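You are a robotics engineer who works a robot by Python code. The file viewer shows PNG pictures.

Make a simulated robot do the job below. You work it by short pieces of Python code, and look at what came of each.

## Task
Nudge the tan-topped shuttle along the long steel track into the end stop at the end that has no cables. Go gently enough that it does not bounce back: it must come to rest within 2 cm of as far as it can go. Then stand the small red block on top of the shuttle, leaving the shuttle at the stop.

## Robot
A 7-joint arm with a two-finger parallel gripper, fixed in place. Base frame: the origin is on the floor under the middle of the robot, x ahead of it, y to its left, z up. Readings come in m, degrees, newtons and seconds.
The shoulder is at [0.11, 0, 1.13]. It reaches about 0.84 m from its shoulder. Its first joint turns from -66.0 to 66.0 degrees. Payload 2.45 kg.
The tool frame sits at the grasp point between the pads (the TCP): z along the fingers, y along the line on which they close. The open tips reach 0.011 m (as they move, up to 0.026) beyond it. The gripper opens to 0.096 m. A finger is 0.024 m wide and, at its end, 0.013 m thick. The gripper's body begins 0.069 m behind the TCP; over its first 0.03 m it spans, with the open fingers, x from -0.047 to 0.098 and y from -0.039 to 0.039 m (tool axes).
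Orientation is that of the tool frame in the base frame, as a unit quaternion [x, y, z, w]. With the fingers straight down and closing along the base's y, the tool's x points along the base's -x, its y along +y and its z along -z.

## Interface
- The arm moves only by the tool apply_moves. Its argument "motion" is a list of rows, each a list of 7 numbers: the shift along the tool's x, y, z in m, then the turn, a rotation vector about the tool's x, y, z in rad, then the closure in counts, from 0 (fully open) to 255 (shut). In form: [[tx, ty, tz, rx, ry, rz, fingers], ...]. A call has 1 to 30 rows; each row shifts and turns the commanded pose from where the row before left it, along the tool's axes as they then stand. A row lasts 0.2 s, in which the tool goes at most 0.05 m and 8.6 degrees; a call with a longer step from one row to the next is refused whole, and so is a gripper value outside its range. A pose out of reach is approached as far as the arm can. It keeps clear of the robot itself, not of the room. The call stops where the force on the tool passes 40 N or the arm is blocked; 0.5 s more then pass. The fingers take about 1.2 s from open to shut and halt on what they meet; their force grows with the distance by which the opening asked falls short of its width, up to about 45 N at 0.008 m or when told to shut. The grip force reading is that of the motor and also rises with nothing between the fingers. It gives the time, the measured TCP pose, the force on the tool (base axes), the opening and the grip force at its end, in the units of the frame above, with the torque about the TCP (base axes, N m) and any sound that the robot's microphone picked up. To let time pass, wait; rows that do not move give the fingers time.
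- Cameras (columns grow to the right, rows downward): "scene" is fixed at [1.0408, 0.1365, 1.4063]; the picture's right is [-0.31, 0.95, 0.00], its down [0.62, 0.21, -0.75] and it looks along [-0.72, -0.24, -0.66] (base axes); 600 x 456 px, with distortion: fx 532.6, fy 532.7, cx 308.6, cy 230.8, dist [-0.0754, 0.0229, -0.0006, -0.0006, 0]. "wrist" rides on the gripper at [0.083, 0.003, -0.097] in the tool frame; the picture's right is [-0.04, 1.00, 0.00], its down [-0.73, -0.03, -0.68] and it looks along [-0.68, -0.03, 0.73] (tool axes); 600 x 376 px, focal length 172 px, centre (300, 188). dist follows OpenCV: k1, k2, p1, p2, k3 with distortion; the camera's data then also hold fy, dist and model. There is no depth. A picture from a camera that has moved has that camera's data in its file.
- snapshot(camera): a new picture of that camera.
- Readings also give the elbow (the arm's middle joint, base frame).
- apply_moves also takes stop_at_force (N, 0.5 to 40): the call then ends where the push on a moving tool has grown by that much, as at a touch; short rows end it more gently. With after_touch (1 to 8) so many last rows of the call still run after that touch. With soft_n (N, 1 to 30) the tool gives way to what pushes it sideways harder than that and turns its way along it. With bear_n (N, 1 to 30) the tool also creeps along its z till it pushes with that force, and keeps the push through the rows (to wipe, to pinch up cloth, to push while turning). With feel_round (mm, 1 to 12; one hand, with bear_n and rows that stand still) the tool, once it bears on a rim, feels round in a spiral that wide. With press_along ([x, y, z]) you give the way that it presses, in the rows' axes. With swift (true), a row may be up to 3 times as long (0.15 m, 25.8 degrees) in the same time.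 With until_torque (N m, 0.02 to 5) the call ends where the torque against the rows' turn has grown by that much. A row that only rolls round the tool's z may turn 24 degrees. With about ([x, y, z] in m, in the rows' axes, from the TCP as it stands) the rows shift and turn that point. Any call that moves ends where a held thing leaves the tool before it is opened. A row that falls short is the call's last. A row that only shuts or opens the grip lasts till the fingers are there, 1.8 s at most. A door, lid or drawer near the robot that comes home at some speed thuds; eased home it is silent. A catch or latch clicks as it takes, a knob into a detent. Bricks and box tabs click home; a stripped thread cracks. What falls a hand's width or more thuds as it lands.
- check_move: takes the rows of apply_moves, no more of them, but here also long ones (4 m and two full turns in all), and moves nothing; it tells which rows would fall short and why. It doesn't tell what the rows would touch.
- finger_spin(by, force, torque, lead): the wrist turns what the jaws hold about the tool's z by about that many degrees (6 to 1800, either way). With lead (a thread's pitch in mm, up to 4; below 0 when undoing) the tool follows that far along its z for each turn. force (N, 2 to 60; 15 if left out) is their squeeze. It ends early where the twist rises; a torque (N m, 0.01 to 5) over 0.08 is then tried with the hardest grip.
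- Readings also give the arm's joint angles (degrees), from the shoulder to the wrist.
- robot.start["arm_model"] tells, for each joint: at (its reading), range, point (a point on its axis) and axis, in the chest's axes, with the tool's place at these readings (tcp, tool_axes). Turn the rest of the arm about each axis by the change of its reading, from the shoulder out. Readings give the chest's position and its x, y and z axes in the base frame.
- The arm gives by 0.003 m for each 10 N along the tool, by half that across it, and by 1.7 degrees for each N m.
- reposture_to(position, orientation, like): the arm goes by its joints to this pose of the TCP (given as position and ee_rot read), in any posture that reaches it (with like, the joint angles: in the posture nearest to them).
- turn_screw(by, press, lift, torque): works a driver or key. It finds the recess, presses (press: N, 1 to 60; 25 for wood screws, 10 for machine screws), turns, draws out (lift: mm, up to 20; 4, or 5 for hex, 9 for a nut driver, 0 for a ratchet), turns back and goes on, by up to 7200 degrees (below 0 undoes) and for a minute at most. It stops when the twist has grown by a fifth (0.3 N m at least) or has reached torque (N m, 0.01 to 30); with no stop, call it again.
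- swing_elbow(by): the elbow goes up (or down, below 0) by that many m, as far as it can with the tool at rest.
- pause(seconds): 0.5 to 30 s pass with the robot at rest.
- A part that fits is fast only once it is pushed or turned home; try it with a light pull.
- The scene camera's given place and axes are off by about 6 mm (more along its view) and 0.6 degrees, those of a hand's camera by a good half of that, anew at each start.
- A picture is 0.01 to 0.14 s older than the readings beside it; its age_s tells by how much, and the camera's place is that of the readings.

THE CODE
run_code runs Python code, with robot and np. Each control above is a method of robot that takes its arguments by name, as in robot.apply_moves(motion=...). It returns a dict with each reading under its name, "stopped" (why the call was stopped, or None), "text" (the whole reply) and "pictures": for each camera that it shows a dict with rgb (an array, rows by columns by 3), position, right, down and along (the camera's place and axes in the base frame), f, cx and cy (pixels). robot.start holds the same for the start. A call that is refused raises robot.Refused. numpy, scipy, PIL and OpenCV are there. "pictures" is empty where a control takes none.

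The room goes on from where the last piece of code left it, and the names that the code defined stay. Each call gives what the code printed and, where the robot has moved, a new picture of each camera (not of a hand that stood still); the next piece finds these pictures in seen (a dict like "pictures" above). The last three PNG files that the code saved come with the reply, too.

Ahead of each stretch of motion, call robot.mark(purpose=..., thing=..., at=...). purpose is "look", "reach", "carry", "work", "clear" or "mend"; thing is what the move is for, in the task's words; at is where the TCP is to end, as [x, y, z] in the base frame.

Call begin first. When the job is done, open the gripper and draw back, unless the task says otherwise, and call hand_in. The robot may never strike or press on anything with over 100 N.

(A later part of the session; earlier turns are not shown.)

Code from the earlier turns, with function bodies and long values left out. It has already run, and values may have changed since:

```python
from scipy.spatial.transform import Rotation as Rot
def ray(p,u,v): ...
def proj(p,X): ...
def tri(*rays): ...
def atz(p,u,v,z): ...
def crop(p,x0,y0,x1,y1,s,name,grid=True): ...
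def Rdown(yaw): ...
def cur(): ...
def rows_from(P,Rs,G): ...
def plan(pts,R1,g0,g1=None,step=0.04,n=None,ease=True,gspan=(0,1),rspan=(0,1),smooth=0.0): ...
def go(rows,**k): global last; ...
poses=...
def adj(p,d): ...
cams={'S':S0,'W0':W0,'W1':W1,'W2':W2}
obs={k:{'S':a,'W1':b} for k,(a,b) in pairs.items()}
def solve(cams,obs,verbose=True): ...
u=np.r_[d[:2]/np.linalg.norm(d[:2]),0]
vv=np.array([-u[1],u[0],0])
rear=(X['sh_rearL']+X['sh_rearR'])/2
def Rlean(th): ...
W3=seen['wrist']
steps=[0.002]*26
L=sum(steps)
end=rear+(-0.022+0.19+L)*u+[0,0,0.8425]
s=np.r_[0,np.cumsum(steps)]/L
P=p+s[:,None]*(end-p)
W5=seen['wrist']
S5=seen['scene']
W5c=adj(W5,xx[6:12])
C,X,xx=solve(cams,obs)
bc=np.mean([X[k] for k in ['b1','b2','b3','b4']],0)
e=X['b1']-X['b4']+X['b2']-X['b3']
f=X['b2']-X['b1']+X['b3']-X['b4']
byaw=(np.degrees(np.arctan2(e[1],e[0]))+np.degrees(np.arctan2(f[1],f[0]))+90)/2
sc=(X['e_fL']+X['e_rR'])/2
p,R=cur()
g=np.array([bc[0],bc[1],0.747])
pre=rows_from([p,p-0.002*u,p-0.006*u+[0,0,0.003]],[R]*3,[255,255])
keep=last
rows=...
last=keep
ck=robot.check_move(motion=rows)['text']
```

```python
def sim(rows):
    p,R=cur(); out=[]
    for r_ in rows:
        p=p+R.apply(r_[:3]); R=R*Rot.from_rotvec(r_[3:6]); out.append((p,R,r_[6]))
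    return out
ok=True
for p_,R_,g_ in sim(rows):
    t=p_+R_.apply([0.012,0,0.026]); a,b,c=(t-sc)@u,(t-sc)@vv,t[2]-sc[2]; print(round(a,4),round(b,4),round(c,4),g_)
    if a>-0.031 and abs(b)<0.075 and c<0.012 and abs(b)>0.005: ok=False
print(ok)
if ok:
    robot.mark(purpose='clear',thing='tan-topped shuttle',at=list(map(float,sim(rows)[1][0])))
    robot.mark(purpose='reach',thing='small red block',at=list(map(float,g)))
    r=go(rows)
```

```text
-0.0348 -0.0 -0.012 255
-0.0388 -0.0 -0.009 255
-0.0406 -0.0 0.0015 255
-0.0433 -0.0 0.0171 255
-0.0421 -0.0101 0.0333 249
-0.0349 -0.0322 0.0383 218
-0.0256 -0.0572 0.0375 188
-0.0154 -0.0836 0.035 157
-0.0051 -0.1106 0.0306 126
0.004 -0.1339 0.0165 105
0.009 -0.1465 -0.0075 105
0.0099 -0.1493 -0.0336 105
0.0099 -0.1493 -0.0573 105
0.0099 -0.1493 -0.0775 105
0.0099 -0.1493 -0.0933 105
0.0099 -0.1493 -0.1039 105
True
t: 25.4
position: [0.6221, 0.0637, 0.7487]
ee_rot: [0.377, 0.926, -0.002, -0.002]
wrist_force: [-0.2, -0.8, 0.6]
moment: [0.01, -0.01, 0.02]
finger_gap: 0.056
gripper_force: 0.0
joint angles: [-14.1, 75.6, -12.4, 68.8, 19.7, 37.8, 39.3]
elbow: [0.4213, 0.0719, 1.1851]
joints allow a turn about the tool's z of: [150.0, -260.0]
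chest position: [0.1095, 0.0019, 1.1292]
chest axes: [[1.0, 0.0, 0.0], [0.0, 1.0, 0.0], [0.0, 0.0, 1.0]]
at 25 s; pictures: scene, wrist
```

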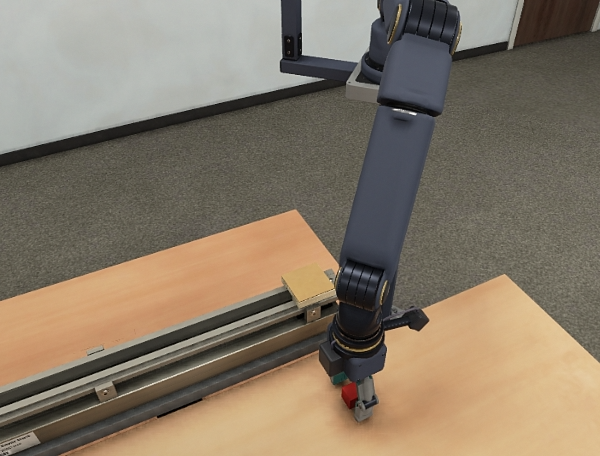

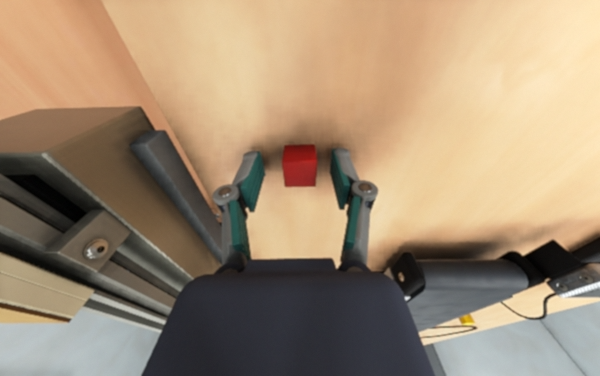

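```python
W6=seen['wrist'];S6=seen['scene'];poses['6']=cur()
crop(W6,235,130,365,220,9,'a.png')
crop(S6,260,245,360,335,12,'b.png')
W6c=adj(W6,xx[6:12]);p,R=cur()
for k in ['b1','b2','b3','b4']: print(k,proj(W6c,X[k]),R.inv().apply(X[k]-p))
```

```text
b1 [283.2435 157.8451] [ 0.0137 -0.0106  0.0076]
b2 [317.3665 157.356 ] [0.0135 0.0133 0.0071]
b3 [316.738  182.8626] [-0.0107  0.0136  0.0078]
b4 [286.5166 183.6542] [-0.0103 -0.0105  0.0074]
at 25 s; pictures: a.png, b.png
```

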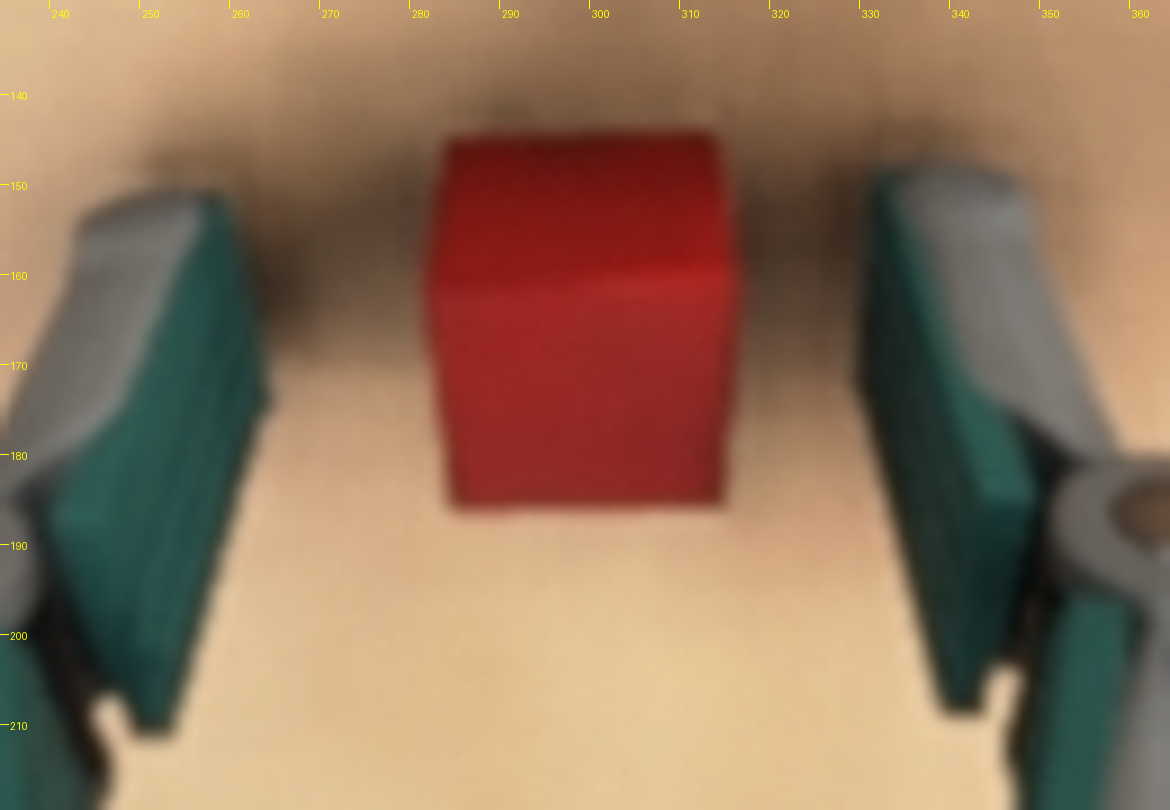

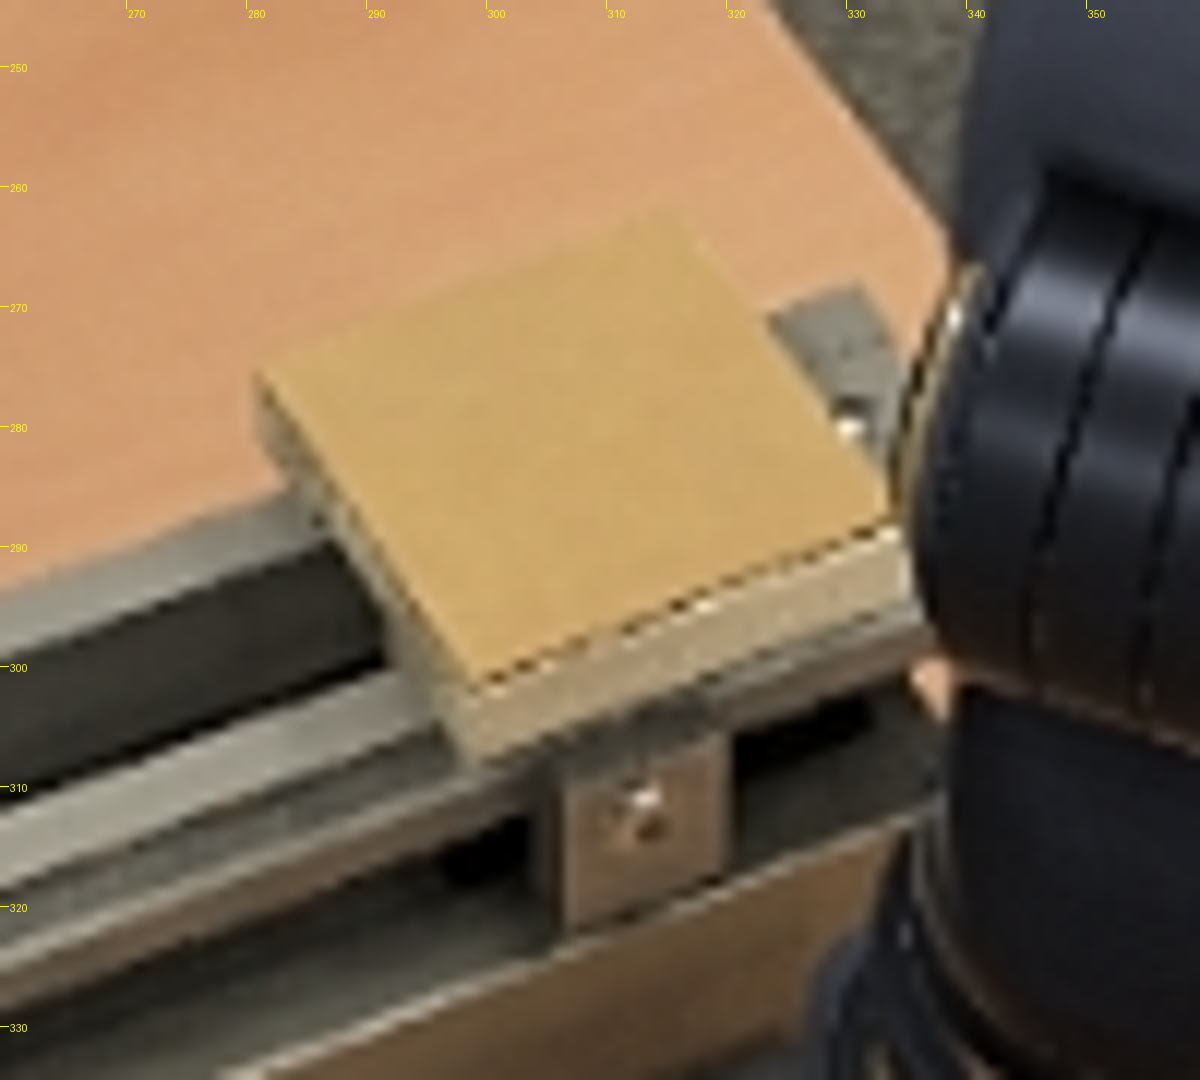

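```python
robot.mark(purpose='reach',thing='small red block',at=list(map(float,g)))
r=go([[0,0.0025,0.0005,0,0,0,140],[0,0,0,0,0,0,205],[0,0,0,0,0,0,205]])
```

```text
t: 27.1
position: [0.6249, 0.0667, 0.7456]
ee_rot: [0.376, 0.927, -0.001, 0.0]
wrist_force: [-0.7, -0.2, 0.4]
mean force: [-0.22, 0.05, 0.42]
moment: [0.0, -0.02, -0.02]
finger_gap: 0.0249
gripper_force: 26.6
joint angles: [-14.3, 76.0, -12.4, 68.1, 19.7, 38.0, 39.7]
elbow: [0.42, 0.0758, 1.1831]
joints allow a turn about the tool's z of: [150.0, -260.0]
chest position: [0.1095, 0.0019, 1.1292]
chest axes: [[1.0, 0.0, 0.0], [0.0, 1.0, 0.0], [0.0, 0.0, 1.0]]
at 27 s; pictures: scene, wrist
```

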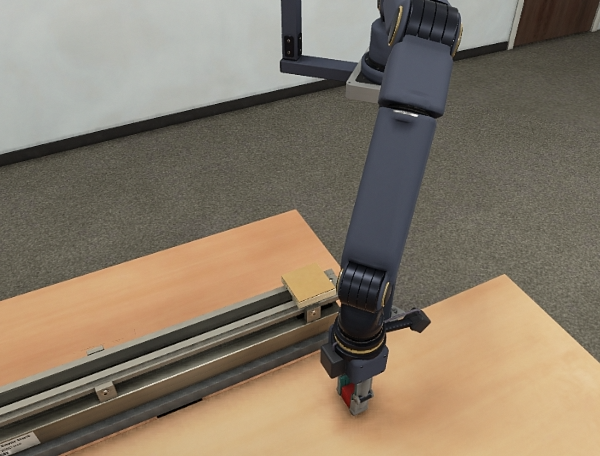

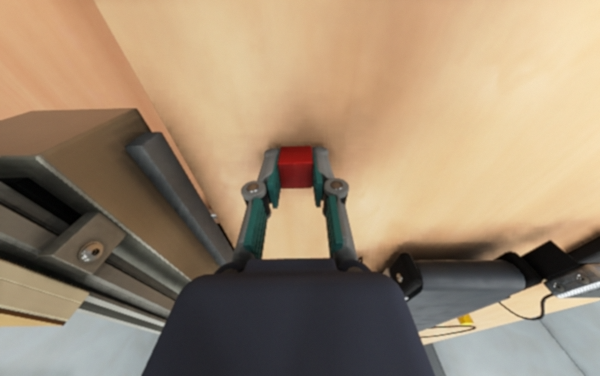

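```python
p,R=cur()
tgt=np.array([sc[0],sc[1],0.866])
rows=plan([[p[0],p[1],0.905],[sc[0],sc[1],0.905],tgt],Rdown(135.3),205,step=0.03,smooth=0.06)
for p_,R_,g_ in sim(rows): print(round((p_-sc)@u,4),round((p_-sc)@vv,4),round(p_[2]-0.03-sc[2],4))
ck=robot.check_move(motion=rows)['text'];print(ck)
if ck.startswith('every'):
    robot.mark(purpose='carry',thing='small red block',at=[float(sc[0]),float(sc[1]),0.8545])
    r=go(rows)
```

```text
-0.0035 -0.1521 -0.0994
-0.0035 -0.1521 -0.0846
-0.0035 -0.1521 -0.0658
-0.0035 -0.1521 -0.0438
-0.0035 -0.1521 -0.0192
-0.0034 -0.1506 0.0072
-0.0032 -0.1398 0.0322
-0.0027 -0.1165 0.0468
-0.002 -0.0892 0.0501
-0.0014 -0.0628 0.0501
-0.0009 -0.0382 0.0492
-0.0004 -0.0165 0.0456
-0.0 -0.0013 0.0356
0.0 -0.0 0.021
0.0 -0.0 0.0111
every row is in reach
t: 30.6
position: [0.5137, -0.0368, 0.8663]
ee_rot: [0.383, 0.924, 0.0, 0.0]
wrist_force: [-0.3, -0.6, -0.3]
moment: [-0.03, 0.01, 0.0]
finger_gap: 0.0249
gripper_force: 26.1
joint angles: [-4.1, 46.0, -11.9, 108.3, 18.7, 27.6, 24.1]
elbow: [0.3602, 0.0125, 1.3341]
joints allow a turn about the tool's z of: [180.0, -260.0]
chest position: [0.1095, 0.0019, 1.1292]
chest axes: [[1.0, 0.0, 0.0], [0.0, 1.0, 0.0], [0.0, 0.0, 1.0]]
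at 31 s; pictures: scene, wrist
```

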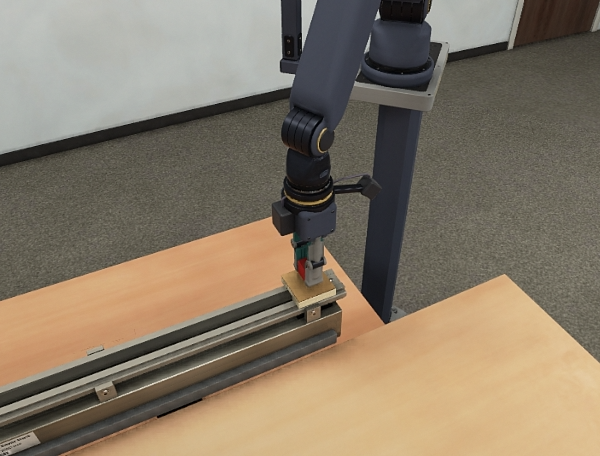

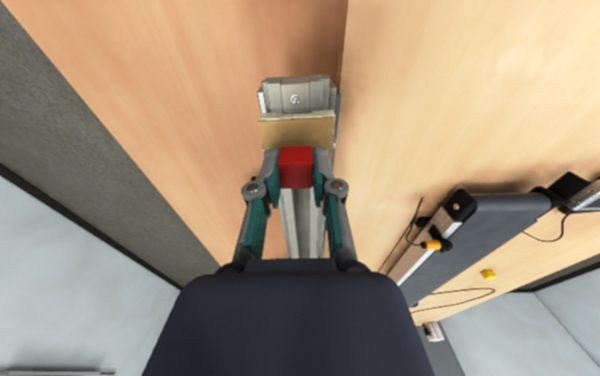

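```python
robot.mark(purpose='carry',thing='small red block',at=[float(sc[0]),float(sc[1]),0.8545])
r=go([[0,0,0.003,0,0,0,205]]*2+[[0,0,0.0012,0,0,0,205]]*10,stop_at_force=2.5)
```

```text
t: 32.9
position: [0.514, -0.0366, 0.8536]
ee_rot: [0.383, 0.924, 0.0, 0.0]
wrist_force: [-0.3, 0.9, 0.2]
moment: [0.01, -0.04, 0.02]
finger_gap: 0.0249
gripper_force: 26.0
joint angles: [-3.5, 47.8, -11.2, 107.9, 19.1, 26.1, 23.7]
elbow: [0.365, 0.0085, 1.3266]
joints allow a turn about the tool's z of: [190.0, -260.0]
chest position: [0.1095, 0.0019, 1.1292]
chest axes: [[1.0, 0.0, 0.0], [0.0, 1.0, 0.0], [0.0, 0.0, 1.0]]
stopped in row 9: the force on the tool changed by as much as was asked; the commanded pose now lies on the row's line, as far along as the tool got
at 33 s; pictures: scene, wrist
```

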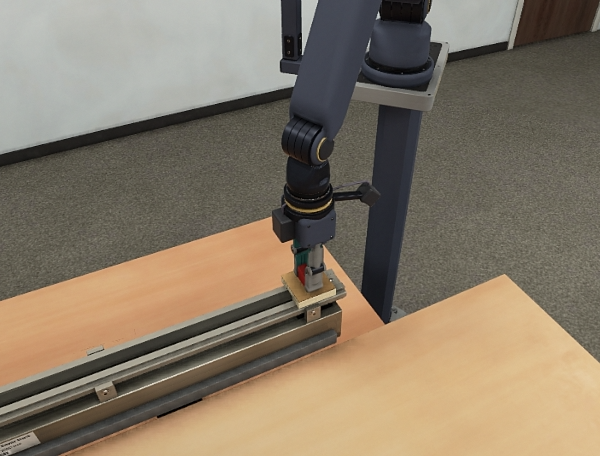

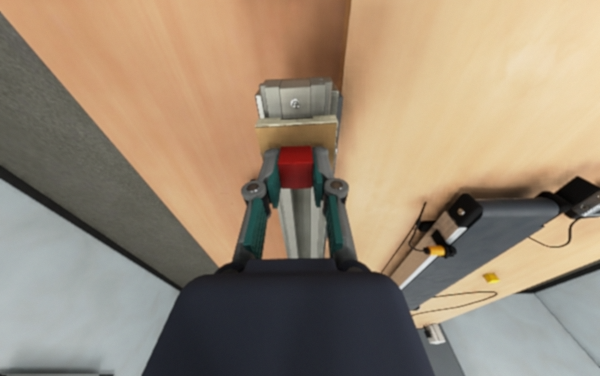

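```python
p,R=cur()
tgt=p+[0,0,0.13]
rows=[[0,0,0,0,0,0,120]]+plan([tgt],R,120,0,step=0.03,gspan=(0,0.7))
ck=robot.check_move(motion=rows)['text'];print(ck)
if ck.startswith('every'):
    robot.mark(purpose='clear',thing='small red block',at=list(map(float,tgt)))
    r=go(rows)
```

```text
every row is in reach
t: 35.4
position: [0.5133, -0.0391, 0.9841]
ee_rot: [0.382, 0.924, 0.001, 0.002]
wrist_force: [0.4, 0.5, 0.4]
moment: [-0.01, 0.01, -0.05]
finger_gap: 0.0959
gripper_force: 0.0
joint angles: [-8.4, 30.0, -17.8, 107.7, 12.9, 43.9, 28.6]
elbow: [0.2938, 0.0194, 1.395]
joints allow a turn about the tool's z of: [180.0, -260.0]
chest position: [0.1095, 0.0019, 1.1292]
chest axes: [[1.0, 0.0, 0.0], [0.0, 1.0, 0.0], [0.0, 0.0, 1.0]]
at 35 s; pictures: scene, wrist
```

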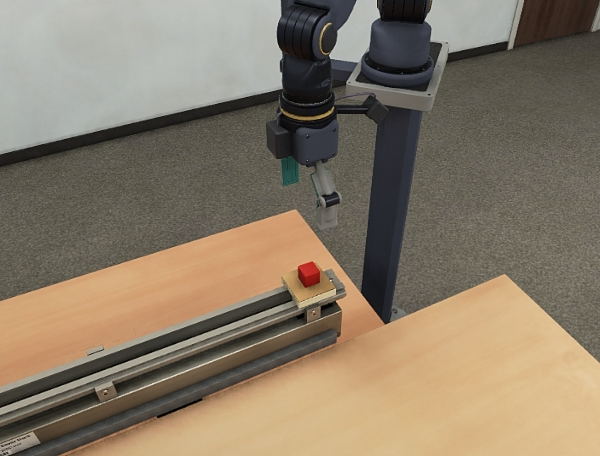

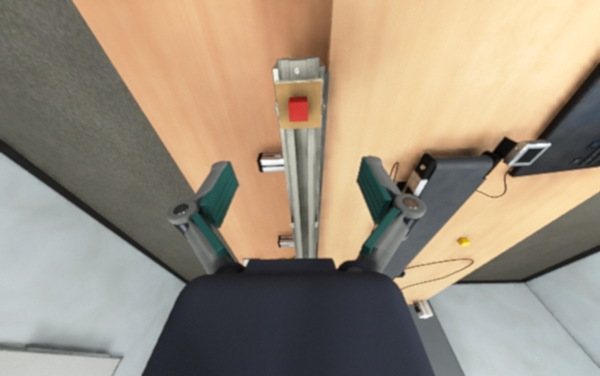

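```python
S7=seen['scene'];W7=seen['wrist']
crop(S7,260,245,360,335,12,'a.png')
crop(W7,255,45,345,145,11,'b.png')
```

```text
at 35 s; pictures: a.png, b.png
```

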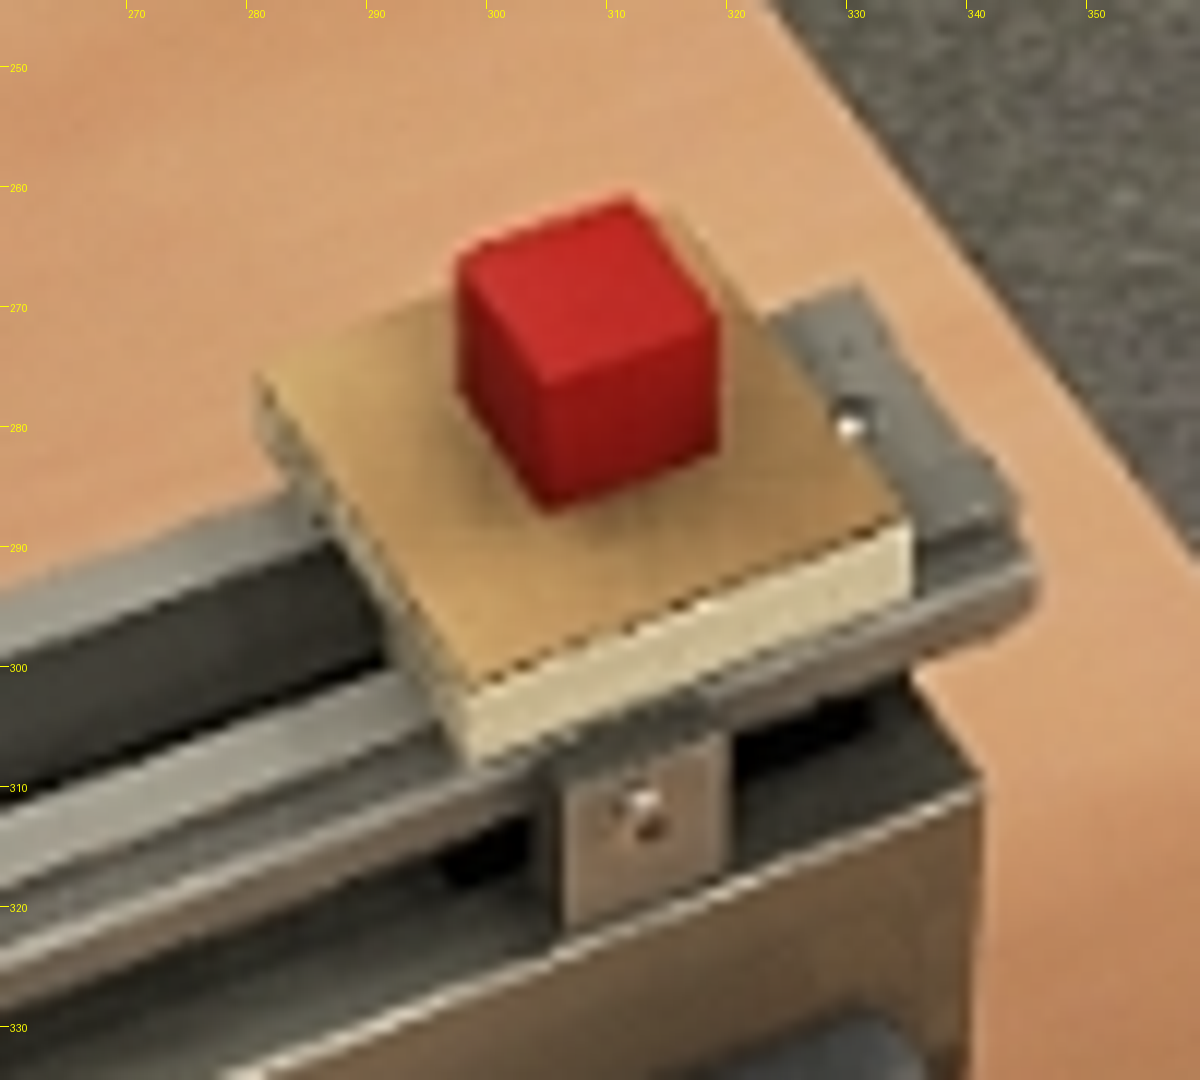

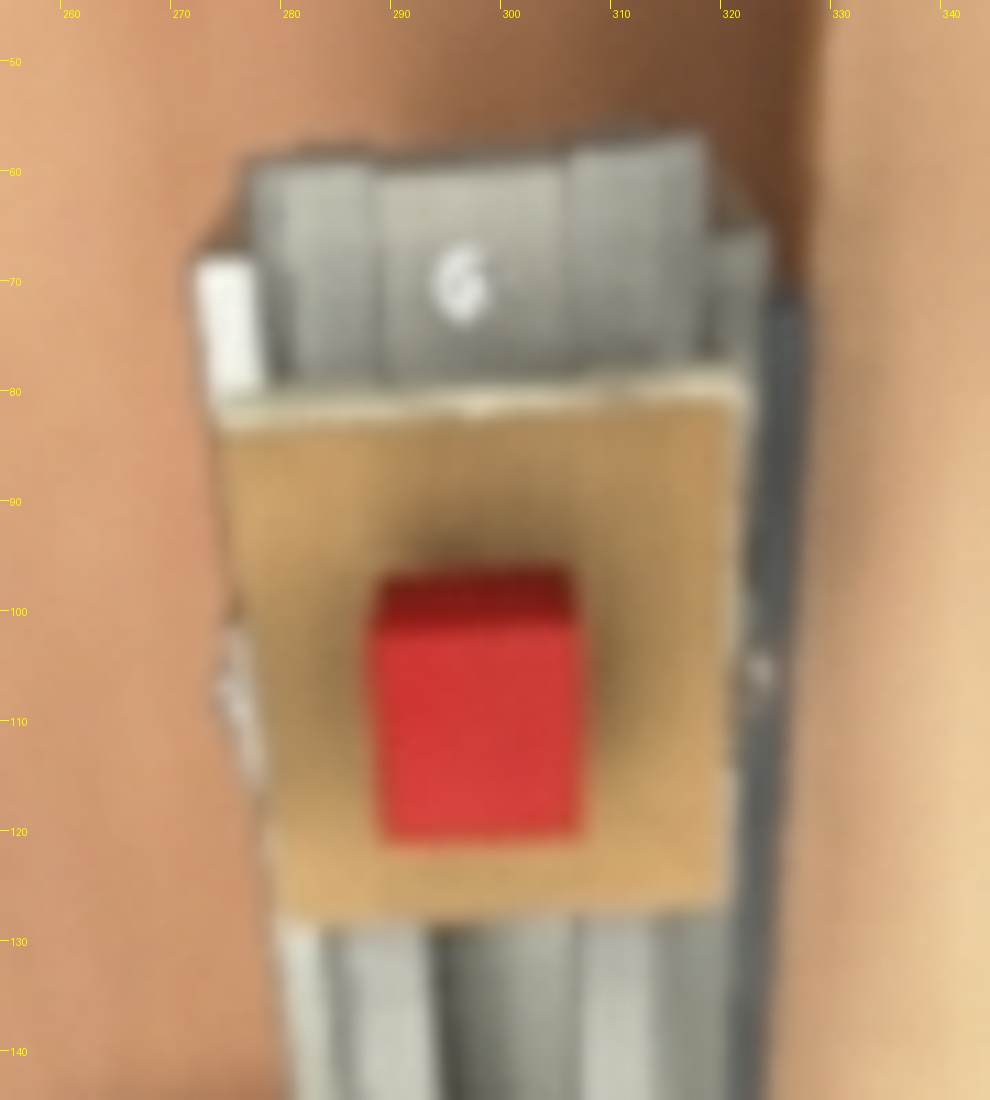

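Request:
hand_in()

```text
Handed in.
```

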